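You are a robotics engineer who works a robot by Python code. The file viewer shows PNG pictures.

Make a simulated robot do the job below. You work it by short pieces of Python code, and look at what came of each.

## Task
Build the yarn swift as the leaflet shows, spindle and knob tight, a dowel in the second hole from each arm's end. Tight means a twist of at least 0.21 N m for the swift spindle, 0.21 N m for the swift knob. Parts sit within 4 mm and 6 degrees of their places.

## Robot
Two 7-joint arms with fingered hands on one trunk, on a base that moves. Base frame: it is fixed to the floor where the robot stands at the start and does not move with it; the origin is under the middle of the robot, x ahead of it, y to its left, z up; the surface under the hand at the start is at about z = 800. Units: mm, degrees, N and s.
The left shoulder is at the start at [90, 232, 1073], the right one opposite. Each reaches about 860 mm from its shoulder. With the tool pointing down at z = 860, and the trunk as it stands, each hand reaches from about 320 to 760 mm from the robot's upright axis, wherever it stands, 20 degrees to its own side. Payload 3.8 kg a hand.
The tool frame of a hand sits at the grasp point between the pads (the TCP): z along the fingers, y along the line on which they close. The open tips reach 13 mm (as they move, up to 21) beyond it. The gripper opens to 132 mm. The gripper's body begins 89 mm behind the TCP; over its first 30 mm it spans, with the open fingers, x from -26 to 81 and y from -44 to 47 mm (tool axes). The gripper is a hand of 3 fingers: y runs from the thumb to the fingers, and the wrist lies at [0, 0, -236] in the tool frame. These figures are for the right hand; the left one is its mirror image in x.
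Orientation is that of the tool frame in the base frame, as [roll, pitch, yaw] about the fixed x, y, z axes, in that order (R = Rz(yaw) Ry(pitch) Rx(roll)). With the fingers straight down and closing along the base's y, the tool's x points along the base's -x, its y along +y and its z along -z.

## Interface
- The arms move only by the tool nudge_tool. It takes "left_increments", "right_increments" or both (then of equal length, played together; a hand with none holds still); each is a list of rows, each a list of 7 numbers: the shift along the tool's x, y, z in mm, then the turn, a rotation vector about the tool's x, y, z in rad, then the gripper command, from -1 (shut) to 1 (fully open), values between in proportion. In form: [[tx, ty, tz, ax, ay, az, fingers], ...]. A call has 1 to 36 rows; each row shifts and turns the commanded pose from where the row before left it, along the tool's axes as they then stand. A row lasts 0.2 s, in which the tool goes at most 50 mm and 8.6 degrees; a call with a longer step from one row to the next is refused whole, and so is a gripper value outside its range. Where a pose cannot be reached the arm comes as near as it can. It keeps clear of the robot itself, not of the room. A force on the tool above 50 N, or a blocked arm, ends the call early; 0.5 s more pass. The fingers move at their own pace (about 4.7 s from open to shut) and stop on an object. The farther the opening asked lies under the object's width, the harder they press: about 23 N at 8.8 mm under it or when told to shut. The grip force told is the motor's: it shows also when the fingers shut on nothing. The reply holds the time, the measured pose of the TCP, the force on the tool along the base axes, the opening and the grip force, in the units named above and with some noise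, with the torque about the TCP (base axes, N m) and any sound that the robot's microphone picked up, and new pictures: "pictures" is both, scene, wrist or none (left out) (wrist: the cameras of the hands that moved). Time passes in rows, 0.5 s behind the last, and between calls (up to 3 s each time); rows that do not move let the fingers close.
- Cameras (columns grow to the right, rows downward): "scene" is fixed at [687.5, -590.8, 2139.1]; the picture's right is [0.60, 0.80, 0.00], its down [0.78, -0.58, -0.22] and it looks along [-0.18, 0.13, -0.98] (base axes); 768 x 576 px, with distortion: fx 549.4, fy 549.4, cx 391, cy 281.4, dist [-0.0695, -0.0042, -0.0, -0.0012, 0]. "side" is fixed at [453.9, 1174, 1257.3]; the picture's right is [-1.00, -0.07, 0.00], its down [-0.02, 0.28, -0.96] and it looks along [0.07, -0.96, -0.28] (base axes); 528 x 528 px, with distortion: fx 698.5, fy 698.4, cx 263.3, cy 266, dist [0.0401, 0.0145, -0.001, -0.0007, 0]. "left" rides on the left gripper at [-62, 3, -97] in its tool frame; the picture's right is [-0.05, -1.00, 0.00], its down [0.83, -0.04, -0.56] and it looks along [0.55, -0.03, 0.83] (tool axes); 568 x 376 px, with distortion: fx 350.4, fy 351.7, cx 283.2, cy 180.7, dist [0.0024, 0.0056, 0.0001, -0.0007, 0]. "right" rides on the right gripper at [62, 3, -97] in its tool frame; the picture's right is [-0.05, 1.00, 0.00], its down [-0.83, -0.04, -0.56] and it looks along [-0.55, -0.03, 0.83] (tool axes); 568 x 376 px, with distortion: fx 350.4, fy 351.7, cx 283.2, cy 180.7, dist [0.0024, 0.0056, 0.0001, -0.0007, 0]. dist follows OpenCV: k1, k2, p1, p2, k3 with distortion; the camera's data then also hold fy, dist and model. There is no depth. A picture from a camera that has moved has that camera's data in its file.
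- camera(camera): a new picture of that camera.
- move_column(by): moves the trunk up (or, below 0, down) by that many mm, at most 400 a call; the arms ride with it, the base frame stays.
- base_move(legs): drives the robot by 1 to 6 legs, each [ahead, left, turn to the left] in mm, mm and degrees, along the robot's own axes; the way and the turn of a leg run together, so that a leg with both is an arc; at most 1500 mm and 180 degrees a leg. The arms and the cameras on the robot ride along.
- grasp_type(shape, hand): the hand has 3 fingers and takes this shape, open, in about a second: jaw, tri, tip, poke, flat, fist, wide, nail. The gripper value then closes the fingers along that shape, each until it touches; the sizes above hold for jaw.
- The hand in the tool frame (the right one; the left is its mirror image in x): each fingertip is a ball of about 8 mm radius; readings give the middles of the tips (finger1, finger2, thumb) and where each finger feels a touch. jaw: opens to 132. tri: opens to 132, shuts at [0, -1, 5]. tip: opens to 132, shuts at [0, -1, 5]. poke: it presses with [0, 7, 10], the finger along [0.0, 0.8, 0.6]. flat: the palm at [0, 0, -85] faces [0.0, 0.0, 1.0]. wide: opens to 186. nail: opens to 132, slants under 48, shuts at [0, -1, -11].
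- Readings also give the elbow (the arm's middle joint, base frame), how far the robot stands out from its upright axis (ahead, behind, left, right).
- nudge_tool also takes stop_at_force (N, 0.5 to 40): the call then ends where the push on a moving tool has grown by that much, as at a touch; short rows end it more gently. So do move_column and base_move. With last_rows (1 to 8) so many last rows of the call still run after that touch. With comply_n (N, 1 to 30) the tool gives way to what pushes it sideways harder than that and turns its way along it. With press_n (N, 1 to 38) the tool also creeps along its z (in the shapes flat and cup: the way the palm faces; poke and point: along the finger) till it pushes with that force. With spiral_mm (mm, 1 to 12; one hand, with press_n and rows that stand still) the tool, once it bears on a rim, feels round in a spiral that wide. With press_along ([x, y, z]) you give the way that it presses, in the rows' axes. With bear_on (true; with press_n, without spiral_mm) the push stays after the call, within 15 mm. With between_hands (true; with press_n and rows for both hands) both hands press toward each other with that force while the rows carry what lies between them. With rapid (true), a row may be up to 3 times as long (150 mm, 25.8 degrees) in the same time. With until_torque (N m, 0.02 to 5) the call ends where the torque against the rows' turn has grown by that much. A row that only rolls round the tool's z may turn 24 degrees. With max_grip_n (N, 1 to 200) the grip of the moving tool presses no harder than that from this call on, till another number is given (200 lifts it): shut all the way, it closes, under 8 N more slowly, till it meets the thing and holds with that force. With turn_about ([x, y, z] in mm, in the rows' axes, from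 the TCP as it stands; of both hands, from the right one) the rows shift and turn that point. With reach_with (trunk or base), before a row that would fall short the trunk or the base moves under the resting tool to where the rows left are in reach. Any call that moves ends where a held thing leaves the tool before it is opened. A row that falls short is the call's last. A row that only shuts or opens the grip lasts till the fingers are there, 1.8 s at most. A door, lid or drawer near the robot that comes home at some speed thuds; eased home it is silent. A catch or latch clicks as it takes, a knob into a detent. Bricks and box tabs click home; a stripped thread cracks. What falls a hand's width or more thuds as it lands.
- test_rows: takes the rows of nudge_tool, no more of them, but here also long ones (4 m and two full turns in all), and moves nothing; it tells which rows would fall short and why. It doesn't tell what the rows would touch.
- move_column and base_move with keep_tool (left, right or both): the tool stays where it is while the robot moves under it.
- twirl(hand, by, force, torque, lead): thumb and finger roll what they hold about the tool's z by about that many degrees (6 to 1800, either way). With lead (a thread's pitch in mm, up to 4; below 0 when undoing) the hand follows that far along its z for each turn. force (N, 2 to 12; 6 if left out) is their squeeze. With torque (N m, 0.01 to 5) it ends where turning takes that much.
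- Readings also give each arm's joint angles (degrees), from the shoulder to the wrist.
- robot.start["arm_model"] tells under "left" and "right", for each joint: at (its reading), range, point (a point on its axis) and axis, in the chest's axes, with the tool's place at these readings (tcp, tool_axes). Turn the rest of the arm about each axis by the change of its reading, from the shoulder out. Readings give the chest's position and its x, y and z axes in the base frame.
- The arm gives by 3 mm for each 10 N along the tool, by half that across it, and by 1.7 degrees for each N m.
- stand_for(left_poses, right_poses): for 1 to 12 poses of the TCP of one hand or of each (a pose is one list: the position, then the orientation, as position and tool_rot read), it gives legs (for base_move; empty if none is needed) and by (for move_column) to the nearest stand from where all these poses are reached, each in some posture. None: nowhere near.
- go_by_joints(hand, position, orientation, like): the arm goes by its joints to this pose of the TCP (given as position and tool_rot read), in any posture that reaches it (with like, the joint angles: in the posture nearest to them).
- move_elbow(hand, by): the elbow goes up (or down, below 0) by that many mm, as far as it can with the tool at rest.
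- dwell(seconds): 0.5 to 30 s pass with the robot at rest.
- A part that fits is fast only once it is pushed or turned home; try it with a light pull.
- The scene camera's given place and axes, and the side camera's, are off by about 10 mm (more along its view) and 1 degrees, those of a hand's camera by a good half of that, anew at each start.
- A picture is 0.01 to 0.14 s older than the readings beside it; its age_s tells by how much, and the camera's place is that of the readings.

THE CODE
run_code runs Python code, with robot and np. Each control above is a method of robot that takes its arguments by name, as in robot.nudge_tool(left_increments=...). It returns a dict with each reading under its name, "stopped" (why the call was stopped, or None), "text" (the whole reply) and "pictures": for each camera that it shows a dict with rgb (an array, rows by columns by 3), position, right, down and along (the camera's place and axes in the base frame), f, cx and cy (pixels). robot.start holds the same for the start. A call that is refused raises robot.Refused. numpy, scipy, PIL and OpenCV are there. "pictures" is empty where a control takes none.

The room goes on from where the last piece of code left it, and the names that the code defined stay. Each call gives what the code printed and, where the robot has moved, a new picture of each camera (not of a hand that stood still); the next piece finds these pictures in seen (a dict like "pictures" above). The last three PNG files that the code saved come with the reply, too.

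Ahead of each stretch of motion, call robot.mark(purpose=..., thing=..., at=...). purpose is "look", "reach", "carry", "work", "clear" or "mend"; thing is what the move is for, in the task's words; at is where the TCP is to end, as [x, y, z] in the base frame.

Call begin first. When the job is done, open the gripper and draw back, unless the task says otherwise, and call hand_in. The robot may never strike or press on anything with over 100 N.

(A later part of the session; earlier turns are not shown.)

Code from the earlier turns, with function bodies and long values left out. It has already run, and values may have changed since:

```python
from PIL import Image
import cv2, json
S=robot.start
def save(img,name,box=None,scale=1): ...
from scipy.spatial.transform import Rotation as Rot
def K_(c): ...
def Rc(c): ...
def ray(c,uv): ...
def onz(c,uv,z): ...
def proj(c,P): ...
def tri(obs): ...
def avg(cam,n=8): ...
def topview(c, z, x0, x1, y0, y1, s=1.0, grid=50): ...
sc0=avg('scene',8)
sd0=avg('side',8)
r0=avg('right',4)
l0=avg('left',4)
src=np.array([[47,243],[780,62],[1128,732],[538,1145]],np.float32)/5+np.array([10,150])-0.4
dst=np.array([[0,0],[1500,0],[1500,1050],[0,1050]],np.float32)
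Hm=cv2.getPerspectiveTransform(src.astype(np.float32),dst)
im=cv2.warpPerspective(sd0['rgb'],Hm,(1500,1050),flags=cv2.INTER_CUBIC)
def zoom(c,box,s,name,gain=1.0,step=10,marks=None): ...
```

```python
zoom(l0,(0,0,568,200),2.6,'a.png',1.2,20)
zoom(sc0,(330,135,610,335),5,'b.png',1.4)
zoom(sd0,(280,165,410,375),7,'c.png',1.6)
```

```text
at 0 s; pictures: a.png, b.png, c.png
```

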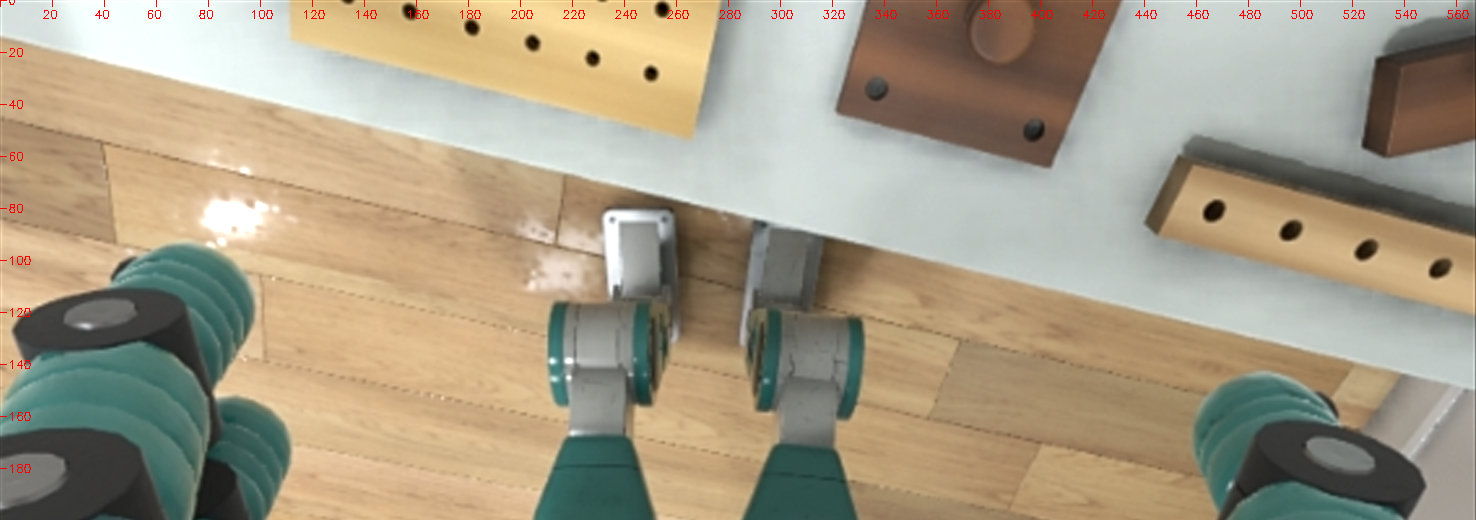

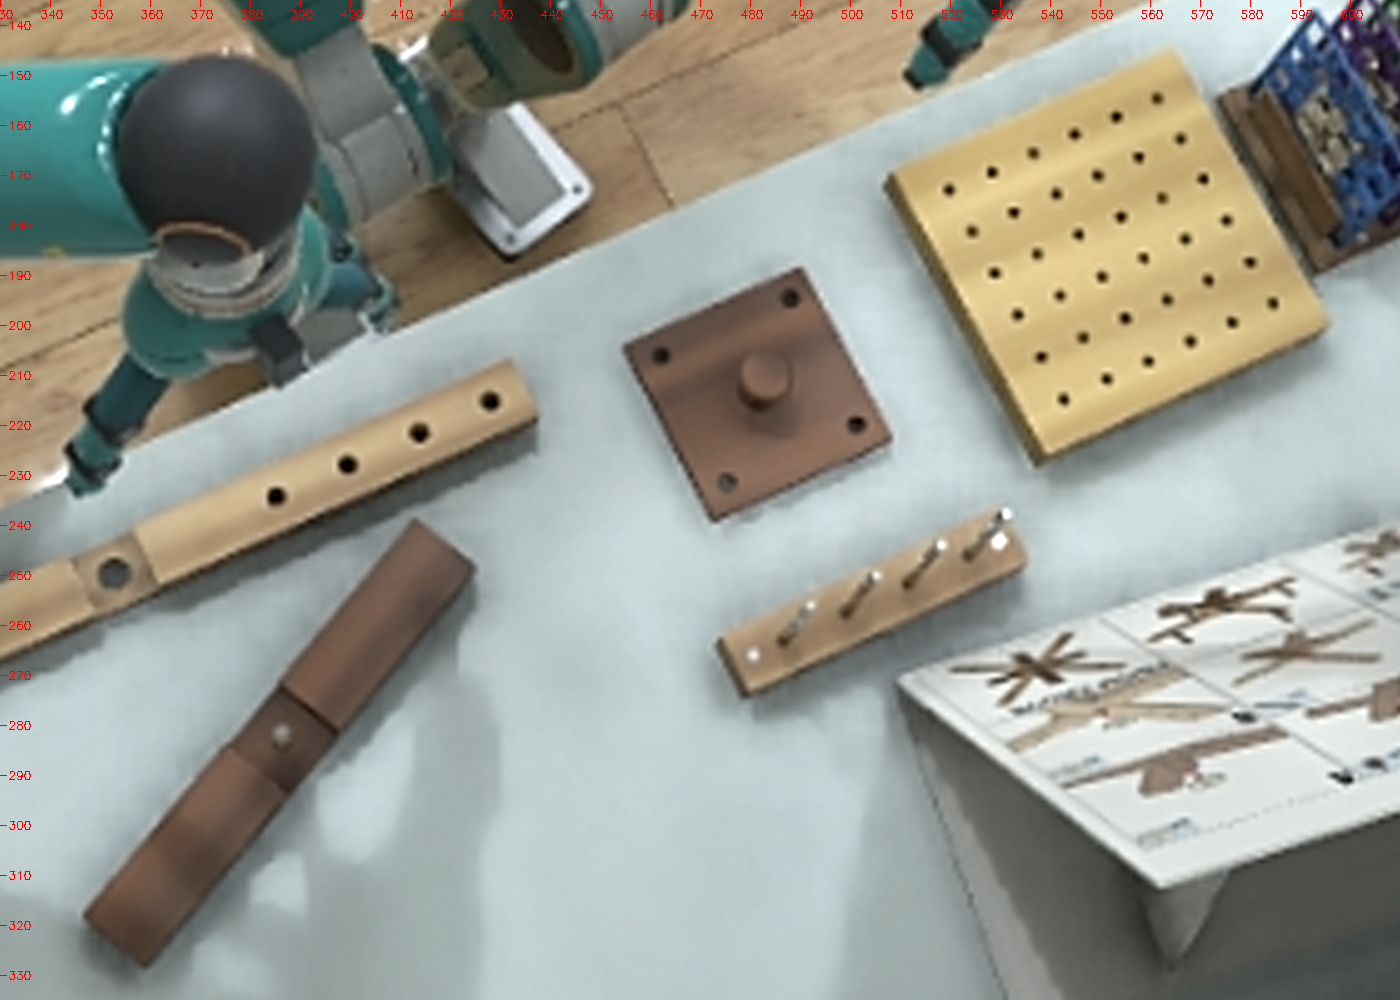

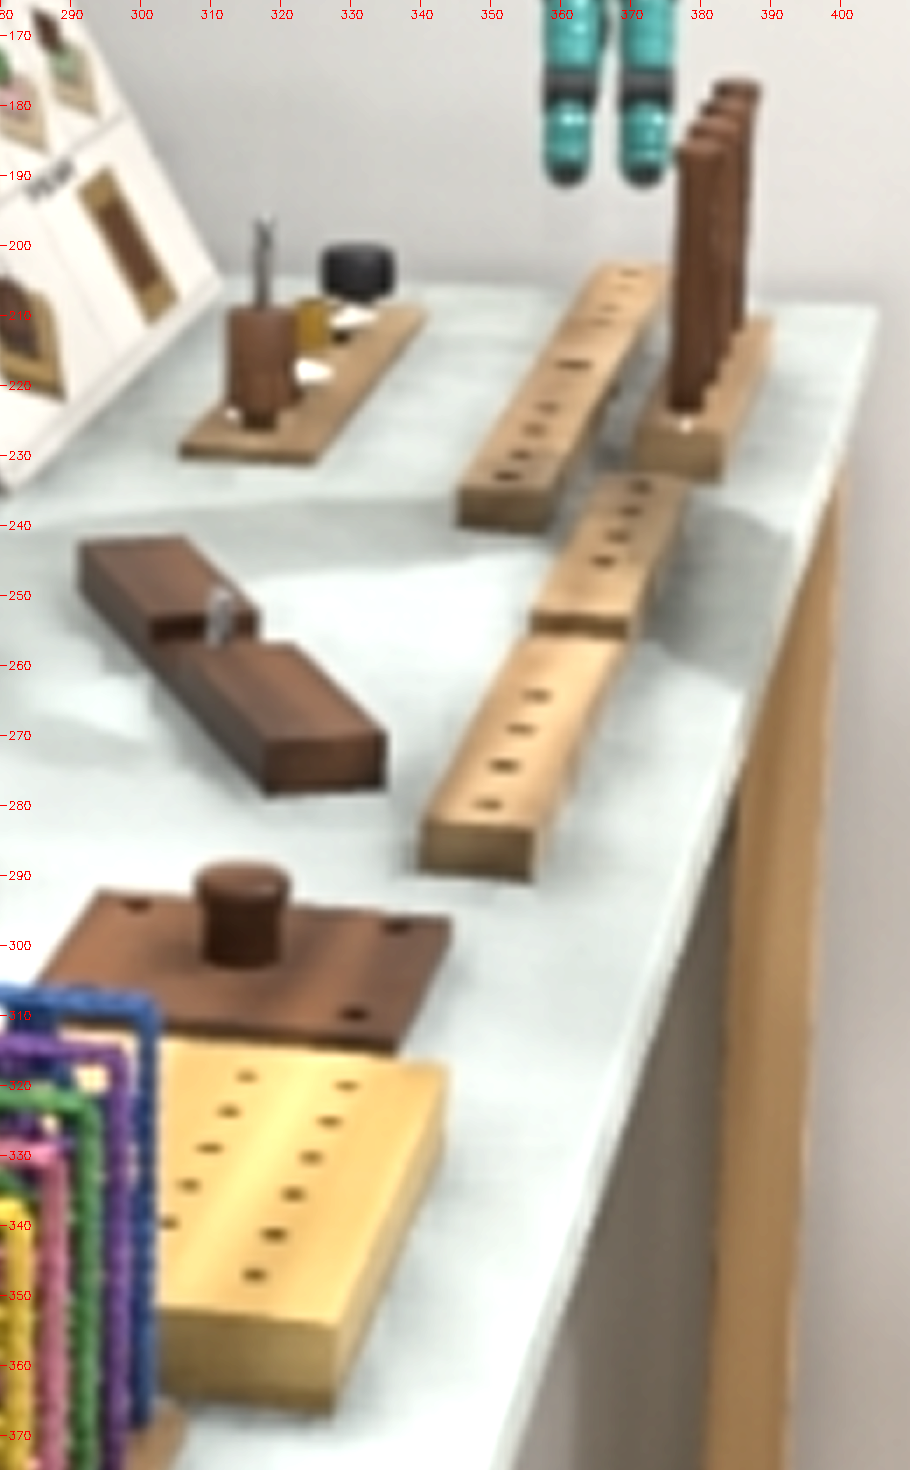

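```python
from scipy.optimize import least_squares
def cen(c,uv,r=4,dark=True,it=3):
    g=(c['f32'] if 'f32' in c else c['rgb'].astype(float)).mean(2)
    u,v=uv
    for _ in range(it):
        x0=max(int(u-r-2),0);y0=max(int(v-r-2),0)
        p=g[y0:int(v+r+3),x0:int(u+r+3)]
        Y,X=np.mgrid[y0:y0+p.shape[0],x0:x0+p.shape[1]]
        d=np.hypot(X-u,Y-v); bg=np.median(p[(d>r-0.8)&(d<r+0.8)])
        w=(bg-p) if dark else (p-bg); w=w*(d<=r); m=w.max(); w=np.clip((w-0.2*m)/(0.4*m),0,1)
        u=(w*X).sum()/w.sum(); v=(w*Y).sum()/w.sum()
    return np.array([u,v])
def Rtool(rpy): return Rot.from_euler('xyz',rpy,degrees=True).as_matrix()
sc0['cam']='scene';sd0['cam']='side';r0['cam']='right';l0['cam']='left'
OBS=[]; KNOWN={}; ZG={}
def ob(c,name,uv,s=0.5): OBS.append((c,name,np.array(uv,float),s))
# lower arm holes, from the left end
for i,uv in enumerate([(428,215),(414,221.5),(399.5,228),(385,234),(320,264),(305,271),(290,277),(275.5,284)]): ob(sc0,f'la{i}',cen(sc0,uv,4),0.25); ZG[f'la{i}']='arm'
for i,uv in enumerate([(450,70),(404,64),(356,57),(308,51),(79,19),(24,11)]): ob(r0,f'la{i}',cen(r0,uv,11),0.6)
for i,uv in enumerate([(467,81),(496.5,88.5),(525.5,96),(554,103)]): ob(l0,f'la{i}',cen(l0,uv,7.5),0.5)
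for i,uv in enumerate([(349.8,280),(352.1,274.4),(354.4,269.1),(356.7,264.3),(366.1,245.1),(368.2,241.6),(370,238.1),(371.6,234.5)]): ob(sd0,f'la{i}',uv,0.5)
# upper arm
for i,uv in enumerate([(282,303.3),(267,310),(251.8,316.7),(236.8,323.6),(168.5,354.6),(153.4,361.4),(138.2,368.2),(123,375)]): ob(sc0,f'ua{i}',cen(sc0,uv,4),0.25); ZG[f'ua{i}']='arm'
ob(sc0,'uac',cen(sc0,(203,339),5),0.25); ZG['uac']='arm'; ob(sd0,'uac',(361.9,217.1),0.5)
for i,uv in zip([0,1,2,3,7],[(352.5,232.9),(354.4,230.1),(356.4,226.3),(358.2,223.2),(369.8,204)]): ob(sd0,f'ua{i}',uv,0.6)
# pegboard
for i,uv in enumerate([(519.8,173),(528.4,169.5),(536.6,165.6),(545,162),(553.3,158.4),(561.5,154.6)]): ob(sc0,f'pb{i}',cen(sc0,uv,3),0.3); ZG[f'pb{i}']='pb'
for i,uv in enumerate([(250.4,28.2),(228,22.6),(205,16.5),(181.6,10.6)]): ob(l0,f'pb{i}',cen(l0,uv,6),0.4)
for i,uv in enumerate([(329.4,320.1),(327.1,325.2),(324.5,330.3),(321.9,335.6),(319.2,341.3),(316.4,347.1)]): ob(sd0,f'pb{i}',uv,0.4)
# plate
for n,uv in zip('abcd',[(488,194.6),(462.2,206),(475.4,231.5),(501.3,220)]): ob(sc0,'pl'+n,cen(sc0,uv,3.6),0.4); ZG['pl'+n]='pl'
ob(l0,'pla',(337,34),0.6);ob(l0,'plb',(397.7,50),0.6);ob(r0,'plb',(540,94),1)
ob(sd0,'pla',(330.7,309.9));ob(sd0,'plb',(336.8,297.3));ob(sd0,'plc',(299.6,294.3))
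# lower foot top corners
for n,a,b,c_ in [('lf0',(413,238.7),(365.5,106.5),(335,269.6)),('lf1',(425.3,248.2),(374,144.5),(317.4,270.6)),('lf2',(359,328.5),(133,212),(291.2,242.4)),('lf3',(346.6,318),(112.5,183),(306.2,241.5))]:
    ob(sc0,n,a,0.6);ob(r0,n,b,0.8);ob(sd0,n,c_,0.6);ZG[n]='foot'
ob(sc0,'stud',(386.2,281.4),0.6);ob(r0,'stud',(236.8,172),1.5);ob(sd0,'stud',(311.5,249.2),0.7)
# upper foot
ob(sc0,'ufc',cen(sc0,(677.2,208.1),3.5),0.3);ob(sd0,'ufc',(105.5,389.2),0.4);ZG['ufc']='foot'
ob(sc0,'uf0',(651.6,166.3),0.6);ob(sd0,'uf0',(195.3,399.2),0.6);ZG['uf0']='foot'
ob(sc0,'uf1',(664.3,162),0.6);ob(sd0,'uf1',(181.8,412.3),0.6);ZG['uf1']='foot'
ob(sd0,'uf2',(20.5,380),0.6);ZG['uf2']='foot'
ob(sc0,'uf0b',(648,169),0.7);ob(sd0,'uf0b',(195.6,412),0.7);ZG['uf0b']='table'
ob(sd0,'lf0b',(335,277.7),0.6);ob(r0,'lf0b',(362,99.5),0.8);ob(l0,'lf0b',(524,56),0.8);ZG['lf0b']='table'
ob(l0,'lf0',(533,60.5),0.8)
# leaflet corners
ob(sc0,'lTL',(742,252),0.8);ob(sd0,'lTL',(19,198.2),0.7)
ob(sc0,'lTR',(562,312.8),0.7);ob(sd0,'lTR',(165.6,162),0.7)
ob(sc0,'lBL',(657.5,224.2),0.8);ob(sd0,'lBL',(117.3,378.8),0.7)
ob(sc0,'lBR',(509.5,271),0.7);ob(sd0,'lBR',(235.2,296),1.0)
ob(sc0,'ndR',(731,166.3),0.7);ob(sd0,'ndR',(81.2,323.5),0.7)
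ob(sc0,'ndB',(746.6,158.7),0.7);ob(sd0,'ndB',(60,338.5),0.7)
ob(sc0,'ndRb',(703.5,184.6),0.7);ob(sd0,'ndRb',(88.3,413.5),0.7)
ob(sc0,'tabc',(98,341),0.8);ob(sd0,'tabc',(405.5,208.7),0.8);ZG['tabc']='table'
zoom(sd0,(300,110,400,200),10,'a.png',1.4)
zoom(sc0,(130,275,300,430),8,'b.png',1.8)
zoom(sd0,(295,170,400,240),14,'c.png',1.6,5)
```

```text
at 0 s; pictures: a.png, b.png, c.png
```

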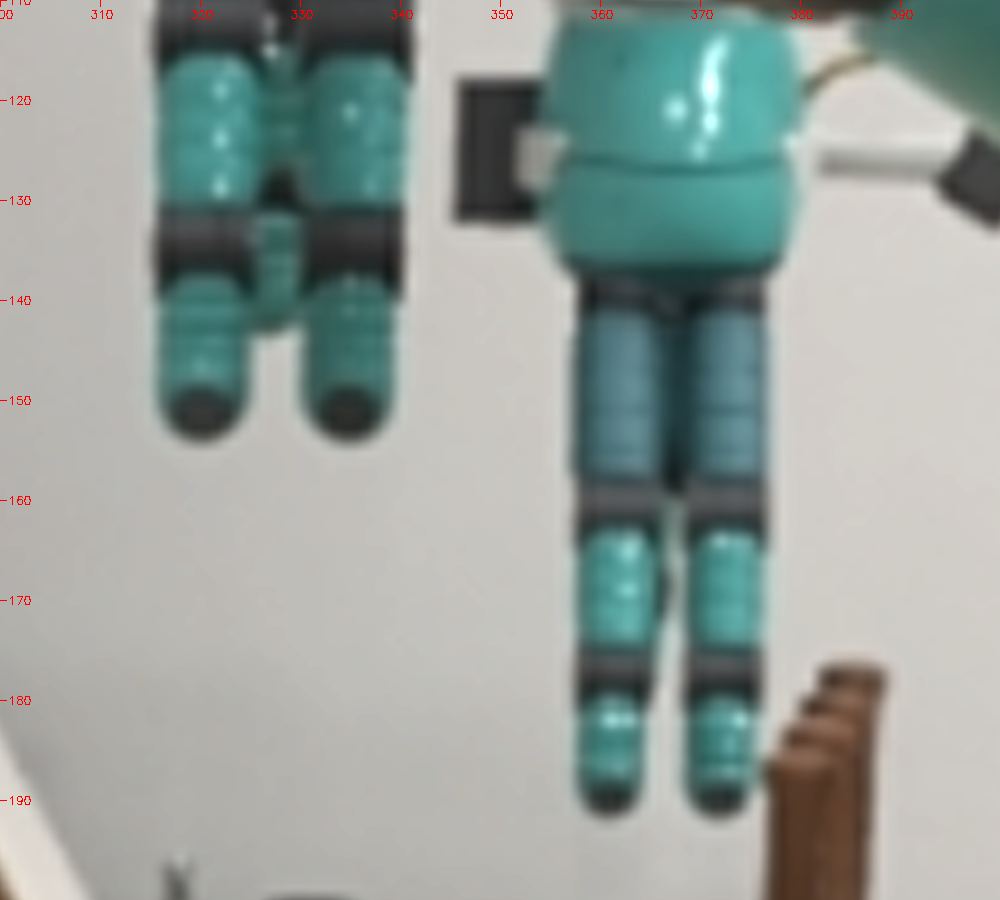

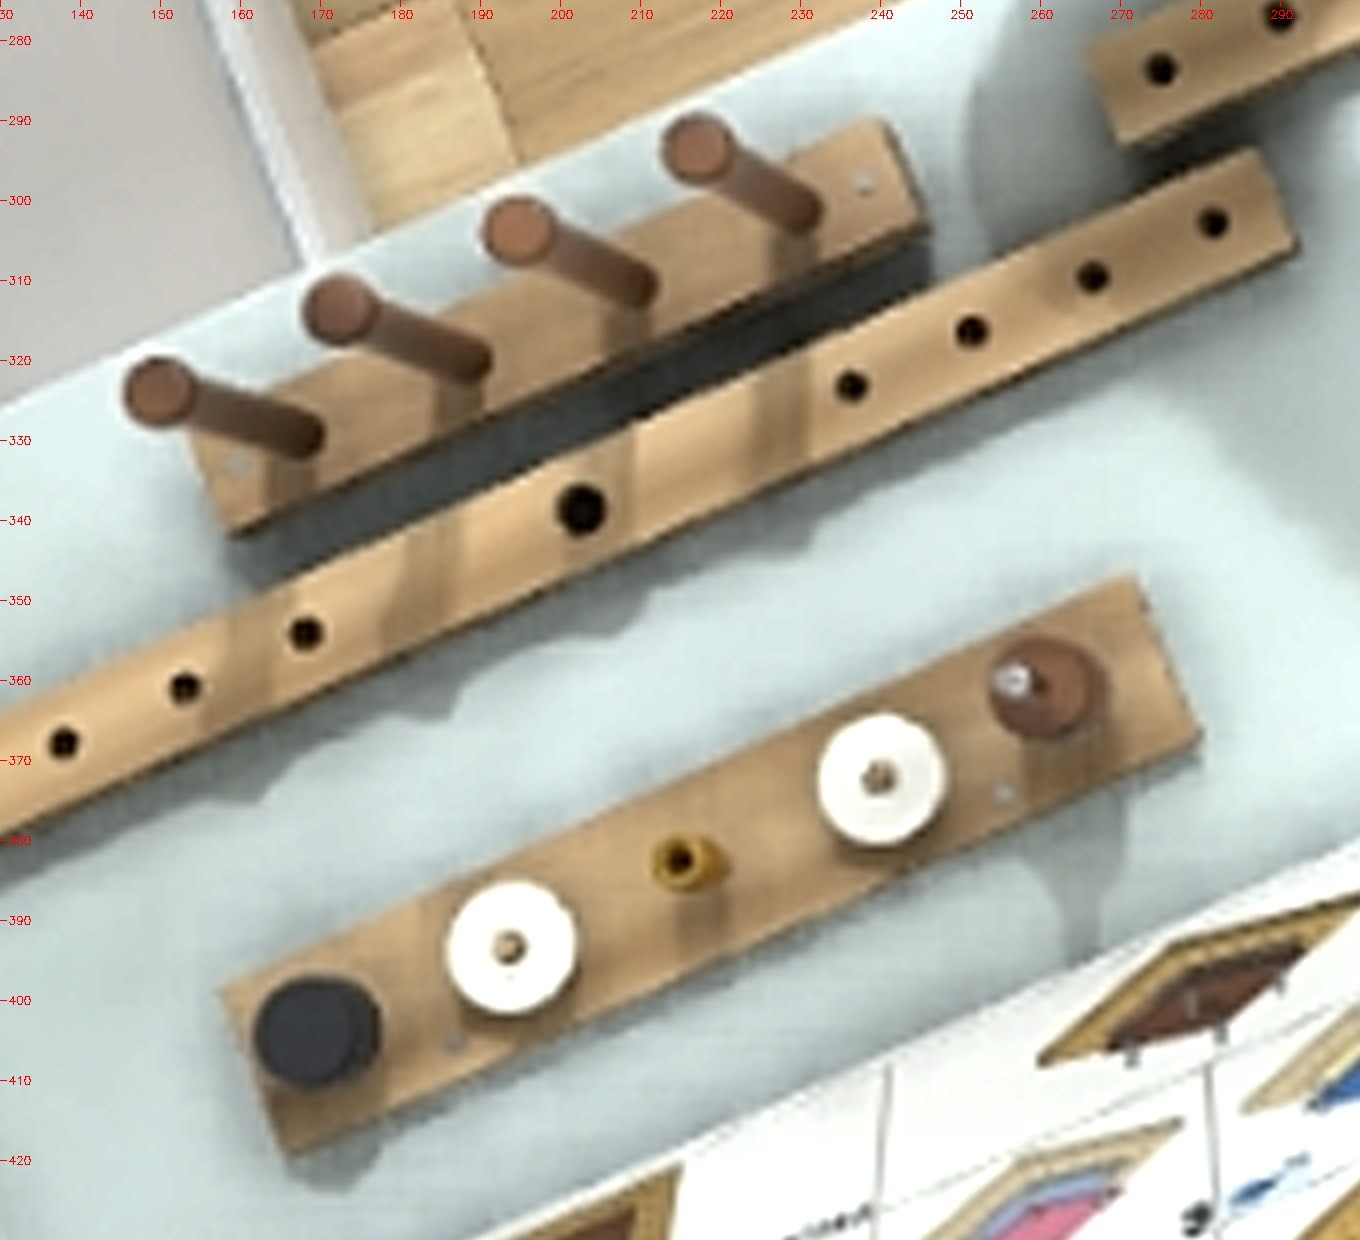

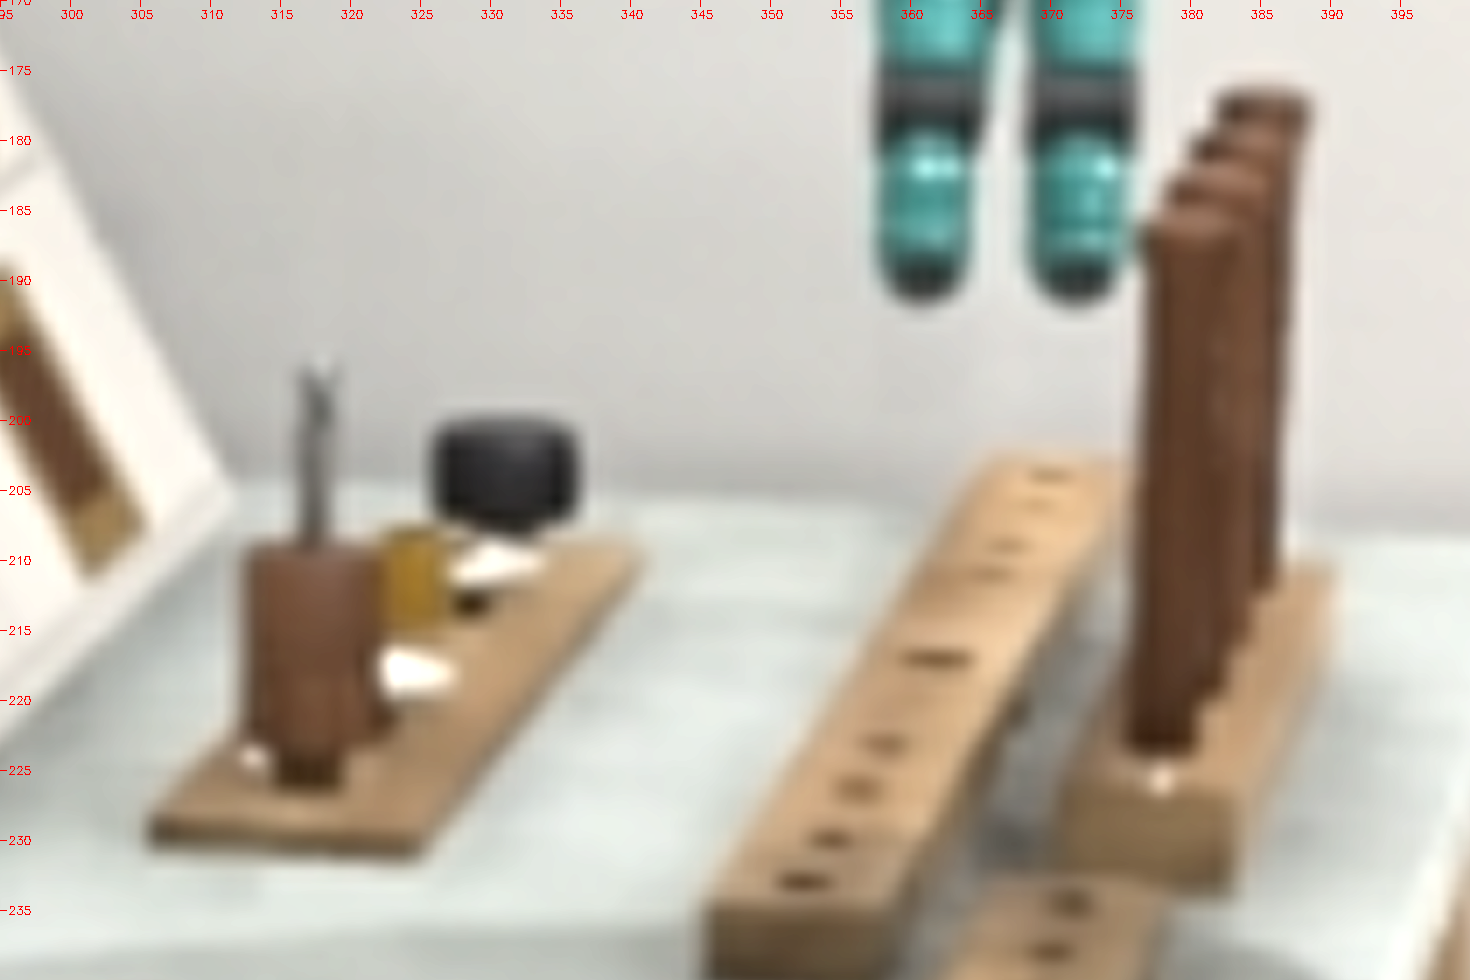

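```python
def tipw(r,h,i): return np.array(r[h+'_position'])+Rtool(r[h+'_tool_rot'])@np.array(r[h+'_fingertips'][i])
KNOWN['rf1']=(tipw(S,'right',0),1.0);KNOWN['rf2']=(tipw(S,'right',1),1.0)
KNOWN['lf1_']=(tipw(S,'left',0),1.0);KNOWN['lf2_']=(tipw(S,'left',1),1.0)
ob(sd0,'rf1',(372.1,188.2));ob(sd0,'rf2',(361,188.1));ob(sd0,'lf1_',(320.3,149.4));ob(sd0,'lf2_',(334.8,149.5))
ob(sc0,'sp_top',(256.6,359.9));ob(sd0,'sp_top',(317.8,195.5),0.7)
ob(sc0,'sp_sh',(260.2,361));ob(sd0,'sp_sh',(317.4,209.5))
ob(sc0,'w1',(240,372.2));ob(sd0,'w1',(321.3,217.5),0.7)
ob(sc0,'bush',(214.9,382.6));ob(sd0,'bush',(324.6,208))
ob(sc0,'w2',(193.8,393.3));ob(sd0,'w2',(328.2,209.8),0.7)
ob(sc0,'knob',(168.4,403.8));ob(sd0,'knob',(331.2,200.6))
ob(sc0,'d0',(217,293.6));ob(sd0,'d0',(379.8,185.7))
ob(sc0,'d1',(194.6,303.8));ob(sd0,'d1',(381.8,182.6))
ob(sc0,'d2',(172.3,313.8));ob(sd0,'d2',(383.4,179.8))
ob(sc0,'d3',(149.8,323.9));ob(sd0,'d3',(385.2,177.1))
for i in range(4): ZG[f'd{i}']='dow'
ob(sc0,'scrD',(238,297.7));ob(sd0,'scrD',(377.9,225.7))
ob(sc0,'scrR',(255.5,374));ob(sd0,'scrR',(313.2,224))
ob(sc0,'d0b',(229.3,300.8),0.7);ob(sd0,'d0b',(377.8,223.3),0.7)
CAL={k:np.zeros(6) for k in ['scene','side','right','left']}
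def corr(c,x=None):
    if x is None: x=CAL[c['cam']]
    R=Rc(c).T; U,_,Vt=np.linalg.svd(R); R=U@Vt
    R2=R@Rot.from_rotvec(np.radians(x[3:])).as_matrix()
    d=dict(c); d['position']=np.array(c['position'])+R@x[:3]; d['right'],d['down'],d['along']=R2.T; return d
PTS={}
def bundle(OBS,verbose=True,zprior={}):
    names=sorted({o[1] for o in OBS}); gs=sorted({ZG[n] for n in names if n in ZG}); cams=list(CAL)
    P0=[]
    for n in names:
        o=[(corr(c),uv) for c,m,uv,s in OBS if m==n]
        P0.append(KNOWN[n][0] if n in KNOWN else PTS[n] if n in PTS else tri(o)[0] if len(o)>1 else onz(o[0][0],o[0][1],815))
    x0=np.concatenate([np.concatenate([CAL[k] for k in cams]),np.ravel(P0),np.full(len(gs),815.)])
    idx={n:i for i,n in enumerate(names)}; pics={}
    for c,m,uv,s in OBS: pics.setdefault(id(c),[c,[],[],[]]); p=pics[id(c)]; p[1].append(idx[m]);p[2].append(uv);p[3].append(s)
    def f(x,det=False):
        cal={k:x[6*i:6*i+6] for i,k in enumerate(cams)}; P=x[24:24+3*len(names)].reshape(-1,3); z=x[24+3*len(names):]
        res=[];D=[]
        for c,ii,uv,s in pics.values():
            e=proj(corr(c,cal[c['cam']]),P[ii])-np.array(uv); res.append((e/np.array(s)[:,None]).ravel())
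            if det: D+=[(c['cam'],names[i],np.round(ee,1)) for i,ee,ss in zip(ii,e,s) if np.abs(ee).max()>2*ss]
        for k in cams: res.append(cal[k]/(np.array([7,7,12,.7,.7,.7]) if k in('scene','side') else np.array([4,4,6,.4,.4,.4])))
        res.append([(P[idx[n],2]-z[gs.index(ZG[n])])/0.2 for n in names if n in ZG])
        for n in names:
            if n in KNOWN: res.append((P[idx[n]]-KNOWN[n][0])/KNOWN[n][1])
        for g,(zz,s) in zprior.items(): res.append([(z[gs.index(g)]-zz)/s])
        return D if det else np.concatenate(res)
    so=least_squares(f,x0,loss='soft_l1',f_scale=2,x_scale='jac'); x=so.x
    sd=np.sqrt(np.diag(np.linalg.pinv(so.jac.T@so.jac)))
    for i,k in enumerate(cams): CAL[k]=x[6*i:6*i+6]; print(k,np.round(CAL[k],2),np.round(sd[6*i:6*i+6],2))
    for n in names: PTS[n]=x[24+3*idx[n]:27+3*idx[n]]
    print('cost',so.cost,dict(zip(gs,np.round(x[24+3*len(names):],1))),f(x,True))
    if verbose:
        for n in names: print(n,np.round(PTS[n],1),np.round(sd[24+3*idx[n]:27+3*idx[n]],1))
np.set_printoptions(suppress=True,linewidth=160,precision=2)
bundle(OBS)
sc=corr(sc0)
print('wall',onz(sc,(168,305),0),onz(sc,(85,30),0),'edge',onz(sc,(98,341),800),onz(sc,(706,74),800),'back',onz(sc,(768,256),800),onz(sc,(400,445),800))
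print('foot toe',onz(sc,(448,172),20),onz(sc,(432,187),20))
print('leaflet2',onz(sc,(321,371),803),onz(sc,(160,443),803),tri([(sc,(338,444)),(corr(sd0),(228,137))]))
```

```text
scene [ 1.19 -2.27  1.97 -0.73  0.43 -1.19] [4.58 5.56 7.14 0.24 0.18 0.16]
side [-2.75  1.96 -0.48  0.22 -0.04 -0.23] [3.29 2.01 7.91 0.08 0.15 0.22]
right [-2.36  3.21 -7.22 -0.08 -0.16 -0.12] [3.29 1.9  1.33 0.31 0.24 0.18]
left [-1.11  3.67 -8.69 -0.18  0.06 -0.13] [3.07 2.55 2.3  0.34 0.26 0.2 ]
cost 16.06217729145215 {'arm': np.float64(818.3), 'dow': np.float64(929.0), 'foot': np.float64(819.5), 'pb': np.float64(824.4), 'pl': np.float64(808.3), 'table': np.float64(801.0)} []
bush [ 427.4 -890.2  838.2] [2.5 5.8 2.5]
d0 [ 280.2 -760.7  929. ] [2.2 5.  1.5]
d0b [ 278.8 -760.5  823.7] [2.5 5.3 2.7]
d1 [ 270.4 -814.3  929. ] [2.3 5.3 1.5]
d2 [ 260.9 -867.3  929. ] [2.4 5.6 1.5]
d3 [ 251.  -920.8  929. ] [2.5 5.9 1.5]
knob [  406.  -1005.9   838.8] [2.8 6.5 2.6]
lBL [742.2 245.4 804.5] [2.7 4.3 2.3]
lBR [ 613.3 -151.5  803.7] [2.2 3.5 2.8]
lTL [ 885.6  197.3 1063.3] [3.  4.6 1.9]
lTR [ 756.3 -203.2 1063.9] [2.4 3.5 2.1]
la0 [ 380.5 -235.5  818.3] [1.3 3.  1.8]
la1 [ 373.4 -274.8  818.3] [1.3 3.1 1.8]
la2 [ 366.3 -314.1  818.3] [1.3 3.1 1.8]
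la3 [ 359.2 -353.2  818.3] [1.3 3.2 1.8]
la4 [ 326.7 -529.2  818.3] [1.6 3.9 1.8]
la5 [ 319.4 -568.4  818.3] [1.6 4.1 1.8]
la6 [ 312.2 -607.6  818.3] [1.8 4.3 1.8]
la7 [ 305.2 -646.3  818.3] [1.9 4.4 1.8]
lf0 [ 408.6 -303.3  819.5] [1.3 3.1 1.8]
lf0b [ 409.  -303.1  801. ] [1.4 3.2 1.9]
lf1 [ 446.8 -292.5  819.5] [1.4 3.2 1.8]
lf1_ [ 450.6   64.4 1124.9] [0.8 1.  0.8]
lf2 [ 515.  -541.9  819.4] [2.  4.  1.8]
lf2_ [ 427.6   64.4 1125. ] [0.8 1.  0.8]
lf3 [ 477.  -551.8  819.5] [1.9 4.  1.8]
ndB [741.6 453.7 953.2] [2.7 5.  1.6]
ndR [733.2 405.3 953.2] [2.6 4.8 1.6]
ndRb [732.4 405.  833.3] [2.7 4.8 2.1]
pb0 [426.5  25.3 824.4] [1.3 3.  1.7]
pb1 [431.2  49.7 824.4] [1.3 3.1 1.7]
pb2 [435.5  74.3 824.4] [1.4 3.2 1.7]
pb3 [440.   98.8 824.4] [1.4 3.3 1.7]
pb4 [444.8 123.6 824.4] [1.5 3.3 1.7]
pb5 [449.  148.4 824.4] [1.5 3.4 1.7]
pla [422.7 -73.  808.3] [1.3 2.9 1.8]
plb [ 409.2 -146.9  808.4] [1.3 3.  1.8]
plc [ 482.7 -159.8  808.4] [1.5 3.1 1.8]
pld [496.5 -87.3 808.3] [1.7 3.1 1.9]
rf1 [ 337.5 -297.4 1001.2] [0.9 1.  0.9]
rf2 [ 361.8 -298.3 1001.3] [0.9 1.  0.8]
scrD [ 282.1 -739.4  821. ] [2.2 5.1 2.3]
scrR [ 460.4 -806.4  807.4] [2.4 5.3 2.5]
sp_sh [ 449.8 -773.1  857. ] [2.3 5.1 2.3]
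sp_top [ 450.3 -772.6  897. ] [2.3 5.  2.6]
stud [ 461.8 -422.6  833.2] [1.7 3.5 2.2]
tabc [  165.5 -1084.7   801. ] [3.4 7.3 2. ]
ua0 [ 354.5 -659.3  818.3] [1.8 4.5 1.8]
ua1 [ 347.2 -698.4  818.3] [1.9 4.7 1.8]
ua2 [ 340.3 -737.7  818.3] [2.  4.9 1.8]
ua3 [ 333.4 -776.6  818.3] [2.1 5.1 1.8]
ua4 [ 301.2 -951.9  818.3] [2.5 6.1 1.8]
ua5 [ 294.6 -990.1  818.3] [2.6 6.4 1.8]
ua6 [  286.4 -1029.6   818.3] [2.7 6.6 1.8]
ua7 [  279.2 -1068.4   818.3] [2.8 6.9 1.8]
uac [ 317.5 -863.7  818.3] [2.3 5.6 1.8]
uf0 [611.2 330.4 819.5] [2.2 4.3 1.8]
uf0b [611.  330.7 801. ] [2.3 4.4 2. ]
uf1 [622.3 368.  819.5] [2.2 4.4 1.8]
uf2 [868.1 290.3 819.5] [3.7 5.2 1.8]
ufc [739.7 309.8 819.5] [2.5 4.2 1.8]
w1 [ 437.7 -832.   821.4] [2.5 5.5 2.9]
w2 [ 415.9 -948.9  820.8] [2.7 6.2 3. ]
wall [ -105.84 -1077.82     0.  ] [-1438.29  -756.9      0.  ] edge [  166.04 -1085.14   800.  ] [491.74 674.39 800.  ] back [984.08 442.72 800.  ] [ 795.41 -620.71  800.  ]
foot toe [ 92.29 157.48  20.  ] [107.26  63.7   20.  ]
leaflet2 [ 544.65 -674.43  803.  ] [  464.49 -1081.98   803.  ] (array([ 699.07, -709.3 , 1062.83]), [array([-1.8, -2.1]), array([-1.9, -0. ])])
at 0 s; pictures: none, as the robot has not moved
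```

```python
TA=np.radians(-10.4); U=np.array([np.cos(TA),np.sin(TA),0]); V=np.array([-np.sin(TA),np.cos(TA),0]); Z=np.array([0,0,1.])
def T2B(u,v,z=0): return U*u+V*v+Z*z
def B2T(p): return np.array([np.dot(p,U),np.dot(p,V),p[2]])
def dirv(a): return np.array([np.cos(np.radians(a)),np.sin(np.radians(a)),0])
def Rdown(a,tilt=0,roll=0):
    # tool x at base angle a, z down; tilt>0 turns the fingers toward tool +x
    x=dirv(a); z=-Z; y=np.cross(z,x)
    return np.array([x,y,z]).T@Rot.from_euler('YX',[tilt,roll],degrees=True).as_matrix()
def rpy(R): return [float(a) for a in Rot.from_matrix(R).as_euler('xyz',degrees=True)]
def P6(p,R): return [float(a) for a in p]+rpy(R)
last=dict(S); GR={'left':1.0,'right':1.0}
def pose(h,r=None):
    r=r or last; return np.array(r[h+'_position'],float),Rtool(r[h+'_tool_rot'])
def g_of(w): return float(np.clip(w/66.0-1,-1,1))
def path(p0,R0,wps,vmax=40,wmax=7.5,blend=25,n=None):
    # wps: list of (p,R); corners rounded; eased; returns list of (p,R,segment parameter)
    Ps=[p0]+[np.array(w[0],float) for w in wps]; Rs=[R0]+[w[1] for w in wps]
    L=[max(np.linalg.norm(Ps[i+1]-Ps[i]),np.degrees(Rot.from_matrix(Rs[i].T@Rs[i+1]).magnitude())*vmax/wmax,1e-3) for i in range(len(wps))]
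    Sx=np.concatenate([[0],np.cumsum(L)])
    def lin(s):
        i=int(np.clip(np.searchsorted(Sx,s,side='right')-1,0,len(L)-1)); a=(s-Sx[i])/L[i]
        return Ps[i]+a*(Ps[i+1]-Ps[i]),Rs[i]@Rot.from_rotvec(a*Rot.from_matrix(Rs[i].T@Rs[i+1]).as_rotvec()).as_matrix(),i+a
    def sl(A,B,a): return A@Rot.from_rotvec(a*Rot.from_matrix(A.T@B).as_rotvec()).as_matrix()
    def at(s):
        p,R,k=lin(s)
        for i in range(1,len(L)):
            b=min(blend,L[i-1]/2,L[i]/2)
            if abs(s-Sx[i])<b:
                t=(s-Sx[i]+b)/(2*b); pa,Ra,_=lin(Sx[i]-b); pb,Rb,_=lin(Sx[i]+b)
                p=(1-t)**2*pa+2*t*(1-t)*Ps[i]+t*t*pb; R=sl(sl(Ra,Rs[i],t),sl(Rs[i],Rb,t),t)
        return p,R,k
    N=n or 1
    while True:
        w=np.minimum(1,np.minimum((np.arange(N)+0.8)/2.5,(N-np.arange(N)-0.3)/3.0)); st=w/w.sum()*Sx[-1]
        if st.max()<=vmax and st[0]<=0.5*vmax and st[-1]<=0.4*vmax: break
        N+=1
    return [at(s) for s in np.cumsum(st)]
def rows_of(h,wps,g=None,g_from=0,start=None,**kw):
    p,R=start or pose(h); out=[]
    for q,Q,k in path(p,R,wps,**kw):
        gg=GR[h] if (g is None or k<g_from) else g
        out.append([float(a) for a in R.T@(q-p)]+[float(a) for a in Rot.from_matrix(R.T@Q).as_rotvec()]+[float(gg)]); p,R=q,Q
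    return out
def show(r,hs):
    print('t',r.get('t'),'stopped:',r['stopped'])
    for h in hs:
        p,R=pose(h,r)
        print(' ',h,p,'xang %.1f'%np.degrees(np.arctan2(R[1,0],R[0,0])),'zdir',np.round(np.degrees(R[:2,2]),1),'F',r[h+'_wrist_force'],'T',r[h+'_torque'],'w',r[h+'_width'],'gf',r[h+'_grip_force'],'\n    tips',r[h+'_fingertips'],'q',r[h+'_joint angles'],'elb',r[h+'_elbow'])
    std=set(S.keys())
    for l in r['text'].split('\n'):
        if l.split(':')[0] not in std: print('  |',l)
def nudge(h,rows,quiet=False,**kw):
    global last
    r=robot.nudge_tool(**{h+'_increments':rows},**kw); last=r; GR[h]=rows[-1][6]
    if not quiet: show(r,[h])
    return r
def go(h,wps,g=None,g_from=0,vmax=40,wmax=7.5,blend=25,n=None,extra=[],**kw):
    return nudge(h,rows_of(h,wps,g,g_from,vmax=vmax,wmax=wmax,blend=blend,n=n)+extra,**kw)
def both(rl,rr,**kw):
    global last
    n=max(len(rl),len(rr)); rl=rl+[[0]*6+[rl[-1][6]]]*(n-len(rl)); rr=rr+[[0]*6+[rr[-1][6]]]*(n-len(rr))
    r=robot.nudge_tool(left_increments=rl,right_increments=rr,**kw); last=r; GR['left']=rl[-1][6]; GR['right']=rr[-1][6]; show(r,['left','right']); return r
def test(h,wps,**kw):
    r=robot.test_rows(**{h+'_increments':rows_of(h,wps,**kw)}); print(r['text'])
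def mark(purpose,thing,at): robot.mark(purpose=purpose,thing=thing,at=[float(a) for a in at])
C0=T2B(610,-335,0); print(C0)
lfc=np.mean([PTS['lf%d'%i] for i in range(4)],0); d=PTS['lf0']+PTS['lf1']-PTS['lf2']-PTS['lf3']; aF=np.degrees(np.arctan2(d[1],d[0])); print(lfc,aF)
gp=lfc-45*dirv(aF); gp[2]=817
test('right',[(gp+Z*70,Rdown(aF)),(gp,Rdown(aF)),(C0-45*dirv(aF)+Z*830,Rdown(aF))])
print(robot.stand_for(left_poses=[P6([740,310,815],Rdown(163)),P6([740,310,950],Rdown(163))])['text'])
rp=[P6(T2B(581,-916,830),Rdown(170)),P6(T2B(413,-698,1010),Rdown(170)),P6(T2B(417,-412,815),Rdown(80))]+[P6(C0+170*dirv(aF-45+90*k)+Z*1010,Rdown(170)) for k in range(4)]
print(robot.stand_for(right_poses=rp)['text'])
```

```text
[ 539.5  -439.61    0.  ]
[ 461.84 -422.39  819.45] 105.34221487916513
every row is in reach
right fingertips at the last pose, as now bent (base frame): [[620.0, -452.0, 826.0], [626.0, -475.0, 826.0], [479.0, -503.0, 827.0]]
legs: [[225.0, 0.0, 0.0]]
by: 0.0
legs: [[0.0, -375.0, 0.0], [0.0, 0.0, 30.0]]
by: 100.0
at 0 s; pictures: scene, side
```

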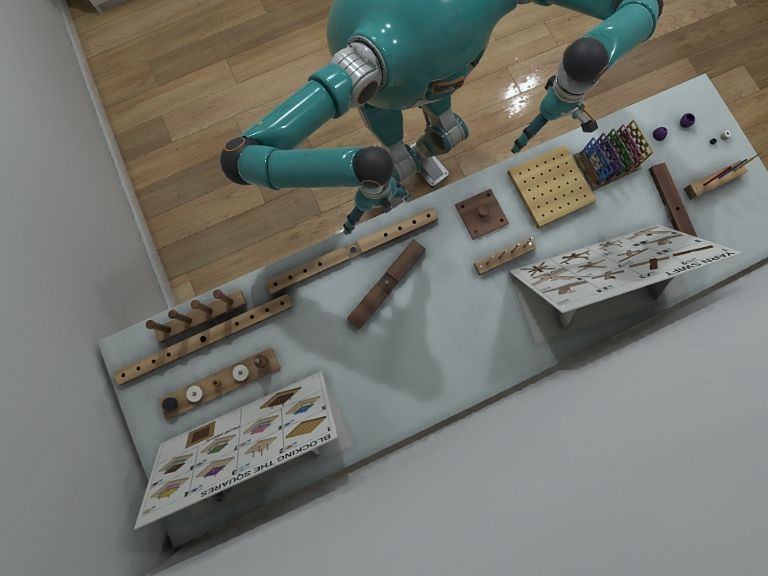

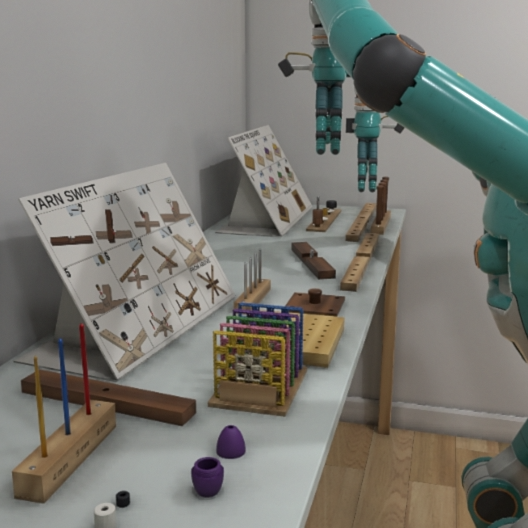

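```python
AM=S['arm_model']
def fk(h,q):
    m=AM[h]; R=np.eye(3); t=np.zeros(3); pts=[]
    for i in range(7):
        p=np.array(m['point'][i]); a=np.array(m['axis'][i]); a=a/np.linalg.norm(a); pts.append(R@p+t)
        Q=cv2.Rodrigues(a*np.radians(q[i]-m['at'][i]))[0]; t=R@(p-Q@p)+t; R=R@Q
    return R@np.array(m['tcp'])+t,R@np.array(m['tool_axes']).T,pts
def chest_of(x,y,hd,dz=0):
    Rz=Rot.from_euler('z',hd,degrees=True).as_matrix()
    return np.array([x,y,dz])+Rz@np.array([45.1,0,1055.8]),Rz@np.array(S['chest axes']).T
def ik(h,p,R,ch,q0=None,tries=1):
    cp,cR=ch; pl=cR.T@(np.array(p)-cp); Rl=cR.T@R; rg=np.array(AM[h]['range']); best=None
    def f(q):
        a,B,_=fk(h,q); return np.concatenate([a-pl,200*cv2.Rodrigues(B.T@Rl)[0].ravel(),0.002*(q-qs)])
    for k in range(tries):
        qs=np.clip(np.array(q0 if q0 is not None else AM[h]['at'],float)+(np.random.randn(7)*30 if k else 0),rg[:,0]+2.5,rg[:,1]-2.5)
        s=least_squares(f,qs,bounds=(rg[:,0]+2,rg[:,1]-2),max_nfev=60); e=np.linalg.norm(s.fun[:6])
        if best is None or e<best[0]: best=(e,s.x)
        if e<0.5: break
    return best[0],best[1],cp+cR@fk(h,best[1])[2][3]
for st in [(0,0,0),(100,0,-10),(130,0,-10),(150,60,-10),(180,100,-10)]:
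    print(st,[(round(e,1),np.round(q).tolist()) for e,q,_ in [ik('left',[740,310,z],Rdown(163),chest_of(*st),tries=3) for z in (815,950)]])
test('left',[([740,310,1000],Rdown(163)),([740,310,815],Rdown(163))])
```

```text
(0, 0, 0) [(np.float64(19.0), [114.0, 37.0, -85.0, 11.0, -80.0, 84.0, -108.0]), (np.float64(26.5), [126.0, 40.0, -84.0, 11.0, -82.0, 94.0, -108.0])]
(100, 0, -10) [(np.float64(0.0), [105.0, 82.0, -81.0, 79.0, -80.0, 81.0, -77.0]), (np.float64(0.0), [120.0, 83.0, -81.0, 74.0, -78.0, 97.0, -79.0])]
(130, 0, -10) [(np.float64(0.0), [106.0, 87.0, -84.0, 88.0, -80.0, 79.0, -73.0]), (np.float64(0.0), [112.0, 88.0, -70.0, 83.0, -79.0, 100.0, -74.0])]
(150, 60, -10) [(np.float64(0.0), [105.0, 84.0, -81.0, 96.0, -82.0, 80.0, -62.0]), (np.float64(0.0), [119.0, 86.0, -76.0, 91.0, -76.0, 97.0, -63.0])]
(180, 100, -10) [(np.float64(0.0), [108.0, 83.0, -82.0, 104.0, -83.0, 79.0, -52.0]), (np.float64(0.0), [116.0, 84.0, -70.0, 99.0, -76.0, 98.0, -53.0])]
left hand would fall short: row 11, 12, 13 (row 11: the arm is stretched; short by 13.0 mm and 0.0 degrees; no clear posture reaches the last pose from here; it does with the base 100.0 mm ahead and 0.0 to the left; it does with the tool turned by [14.0, -26.0, 0.0] degrees about the base axes; with reach_with the robot looks for a place from which the rows are in reach)
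left fingertips at the last pose, as now bent (base frame): [[774.0, 377.0, 809.0], [751.0, 384.0, 809.0], [719.0, 238.0, 810.0]]
at 0 s; pictures: scene, side
```

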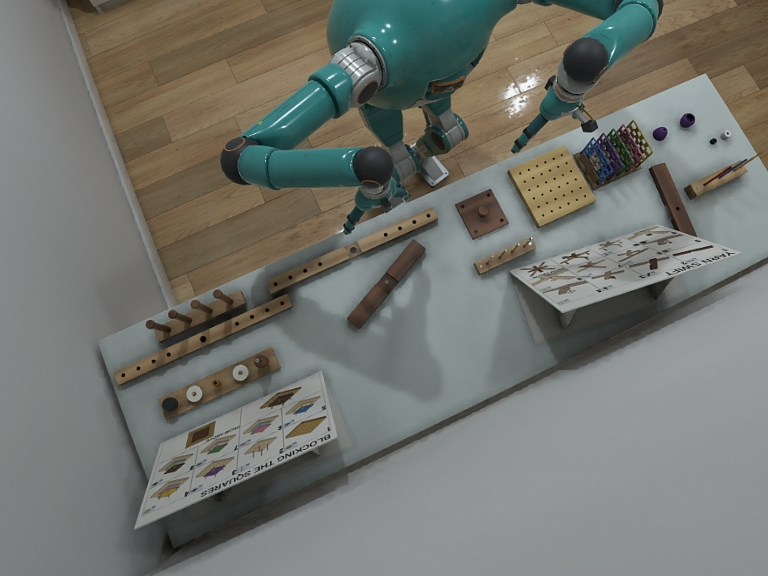

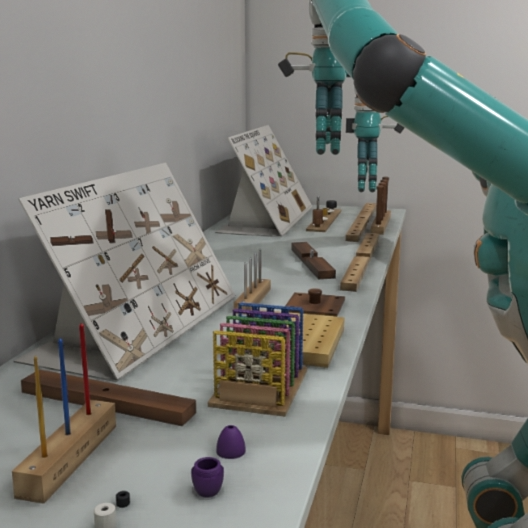

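```python
jobs=[('left','uf',[740,310,815],Rdown(163)),('left','uf up',[720,310,980],Rdown(163)),('left','ufp',C0+Z*815,Rdown(195)),('left','hold',C0+110*dirv(aF)+Z*815,Rdown(aF+180,30)),
('right','lf',gp,Rdown(aF)),('right','knob',T2B(581,-916,830),Rdown(150)),('right','knobup',T2B(570,-916,930),Rdown(150)),('right','d0',T2B(413,-698,1010),Rdown(170)),('right','d0b',T2B(413,-698,1010),Rdown(80)),('right','la',T2B(417,-412,815),Rdown(80)),('right','ua',T2B(468,-780,815),Rdown(80)),('right','C',C0+Z*900,Rdown(170))]+[('right','dw%d'%k,C0+170*dirv(aF-45+90*k)+Z*1010,Rdown(170)) for k in range(4)]
for u,v,hd in [(120,-100,-10.4),(140,-200,-10.4),(120,-300,-10.4)]:
    b=T2B(u,v); print('stand',u,v)
    for h,n,p,R in jobs:
        e,q,el=ik(h,p,R,chest_of(b[0],b[1],hd),tries=2); print('  ',h,n,round(e,1),np.round(q),np.round(B2T(el)))
```

```text
stand 120 -100
   left uf 0.0 [107.  89. -92.  67. -73.  77. -97.] [ 380.  408. 1108.]
   left uf up 0.0 [124.  93. -85.  65. -78. 101. -96.] [ 361.  407. 1154.]
   left ufp 0.0 [131.  -9. -92.  29. -70.  83.  -1.] [ 455.  -81. 1077.]
   left hold 0.0 [ 124.   36.  -93.  111. -109.   49.  137.] [ 532.  155. 1110.]
   right lf 0.0 [ 76.  83. -42. 124.  89. -93.  34.] [ 375. -615. 1038.]
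   right knob 42.2 [  85.   83.  -52.   11.   89.  -82. -122.] [ 385. -609. 1058.]
   right knobup 44.0 [ 101.   88.  -54.   11.   78.  -91. -123.] [ 379. -608. 1110.]
   right d0 0.0 [ -46.   88.   96.   93.  102. -113.  -93.] [ 143. -657. 1125.]
   right d0b 0.0 [ -46.   88.   96.   93.  102. -113.   -3.] [ 143. -657. 1125.]
   right la 1.8 [-64. 108.  84. 142.  92. -72.  59.] [ 252. -643. 1143.]
   right ua 0.0 [  1.  83.  38.  77.  81. -98. -18.] [ 195. -665. 1013.]
   right C 0.0 [  89.   68.  -36.  109.   91. -111.  -31.] [ 444. -559. 1028.]
   right dw0 86.3 [-39. 145.  90.  98. 114. -75. -32.] [ 407. -517. 1197.]
   right dw1 0.0 [ 19. 145.  38. 126. 143. -74. -33.] [ 276. -515. 1304.]
   right dw2 0.0 [ 16. 123.  26. 100. 122. -93. -64.] [ 277. -604. 1213.]
   right dw3 0.0 [ 122.   56.  -60.   48.   85. -112.  -70.] [ 501. -461. 1137.]
stand 140 -200
   left uf 0.0 [ 100.   87.  -87.   44.  -70.   81. -118.] [ 406.  307. 1087.]
   left uf up 0.0 [ 127.   91.  -97.   42.  -76.  100. -118.] [ 392.  299. 1157.]
   left ufp 0.0 [129.  18. -90.  75. -77.  78.  18.] [ 542.  -50. 1109.]
   left hold 0.0 [ 120.   54.  -93.  128. -114.   50.  136.] [ 529.  156. 1109.]
   right lf 0.0 [-51. 144.  78. 119.  99. -70.  47.] [ 437. -632. 1151.]
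   right knob 0.0 [  54.   86.   -5.   44.   74.  -99. -101.] [ 342. -740. 1028.]
   right knobup 0.0 [  70.   95.  -21.   42.   81. -106. -103.] [ 342. -738. 1089.]
   right d0 0.0 [ -45.   86.  100.  114.  111. -113.  -72.] [ 148. -756. 1120.]
   right d0b 0.0 [ -51.   85.  103.  114.  112. -111.   17.] [ 142. -753. 1131.]
   right la 20.4 [-64. 131.  90. 142.  95. -76.  82.] [ 387. -690. 1129.]
   right ua 0.0 [-15.  80.  47. 103.  87. -95.   2.] [ 170. -764. 1026.]
   right C 0.0 [112.  64. -65. 112.  99. -96. -16.] [ 501. -611. 1099.]
   right dw0 135.2 [-38. 145.  90. 107. 114. -62. -23.] [ 425. -616. 1200.]
   right dw1 22.2 [-22. 145.  90. 125. 131. -81.  -5.] [ 395. -608. 1246.]
   right dw2 0.0 [ 18. 137.  24. 110. 134. -81. -54.] [ 302. -654. 1271.]
   right dw3 0.0 [ 125.   52.  -65.   59.   94. -109.  -54.] [ 529. -535. 1145.]
stand 120 -300
   left uf 38.2 [  98.   75.  -92.   11.  -63.   78. -139.] [ 430.  175. 1053.]
   left uf up 39.8 [ 121.   81.  -93.   11.  -80.   94. -140.] [ 420.  170. 1139.]
   left ufp 0.0 [121.  35. -85.  90. -84.  81.  16.] [ 534.  -49. 1094.]
   left hold 0.0 [ 112.   73.  -88.  132. -106.   47.  116.] [ 449.  152. 1099.]
   right lf 60.0 [-60. 145.  90. 121.  94. -64.  51.] [ 424. -733. 1126.]
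   right knob 0.0 [  41.   84.    5.   72.   78. -102.  -78.] [ 295. -848. 1009.]
   right knobup 0.0 [  48.   98.   -4.   70.   92. -105.  -78.] [ 289. -849. 1089.]
   right d0 0.0 [ -25.   96.   88.  124.  119. -113.  -48.] [ 197. -859. 1117.]
   right d0b 0.0 [ -25.   96.   88.  124.  119. -113.   42.] [ 196. -859. 1117.]
   right la 10.1 [  83.   47.  -47.  142.   86. -113.  106.] [ 478. -678.  940.]
   right ua 0.0 [   4.   77.   35.  118.   84. -104.   21.] [ 188. -861.  983.]
   right C 0.0 [123.  48. -76.  98. 101. -91. -13.] [ 518. -619. 1126.]
   right dw0 0.0 [ 142.   13.  -79.   38.  108. -102.  -33.] [ 488. -405. 1178.]
   right dw1 89.1 [-24. 145.  90. 126. 128. -66.  -5.] [ 379. -709. 1241.]
   right dw2 0.0 [ -7. 145.  54. 105. 132. -82. -40.] [ 348. -711. 1268.]
   right dw3 0.0 [ 129.   33.  -63.   39.   87. -110.  -55.] [ 525. -531. 1148.]
at 0 s; pictures: none, as the robot has not moved
```

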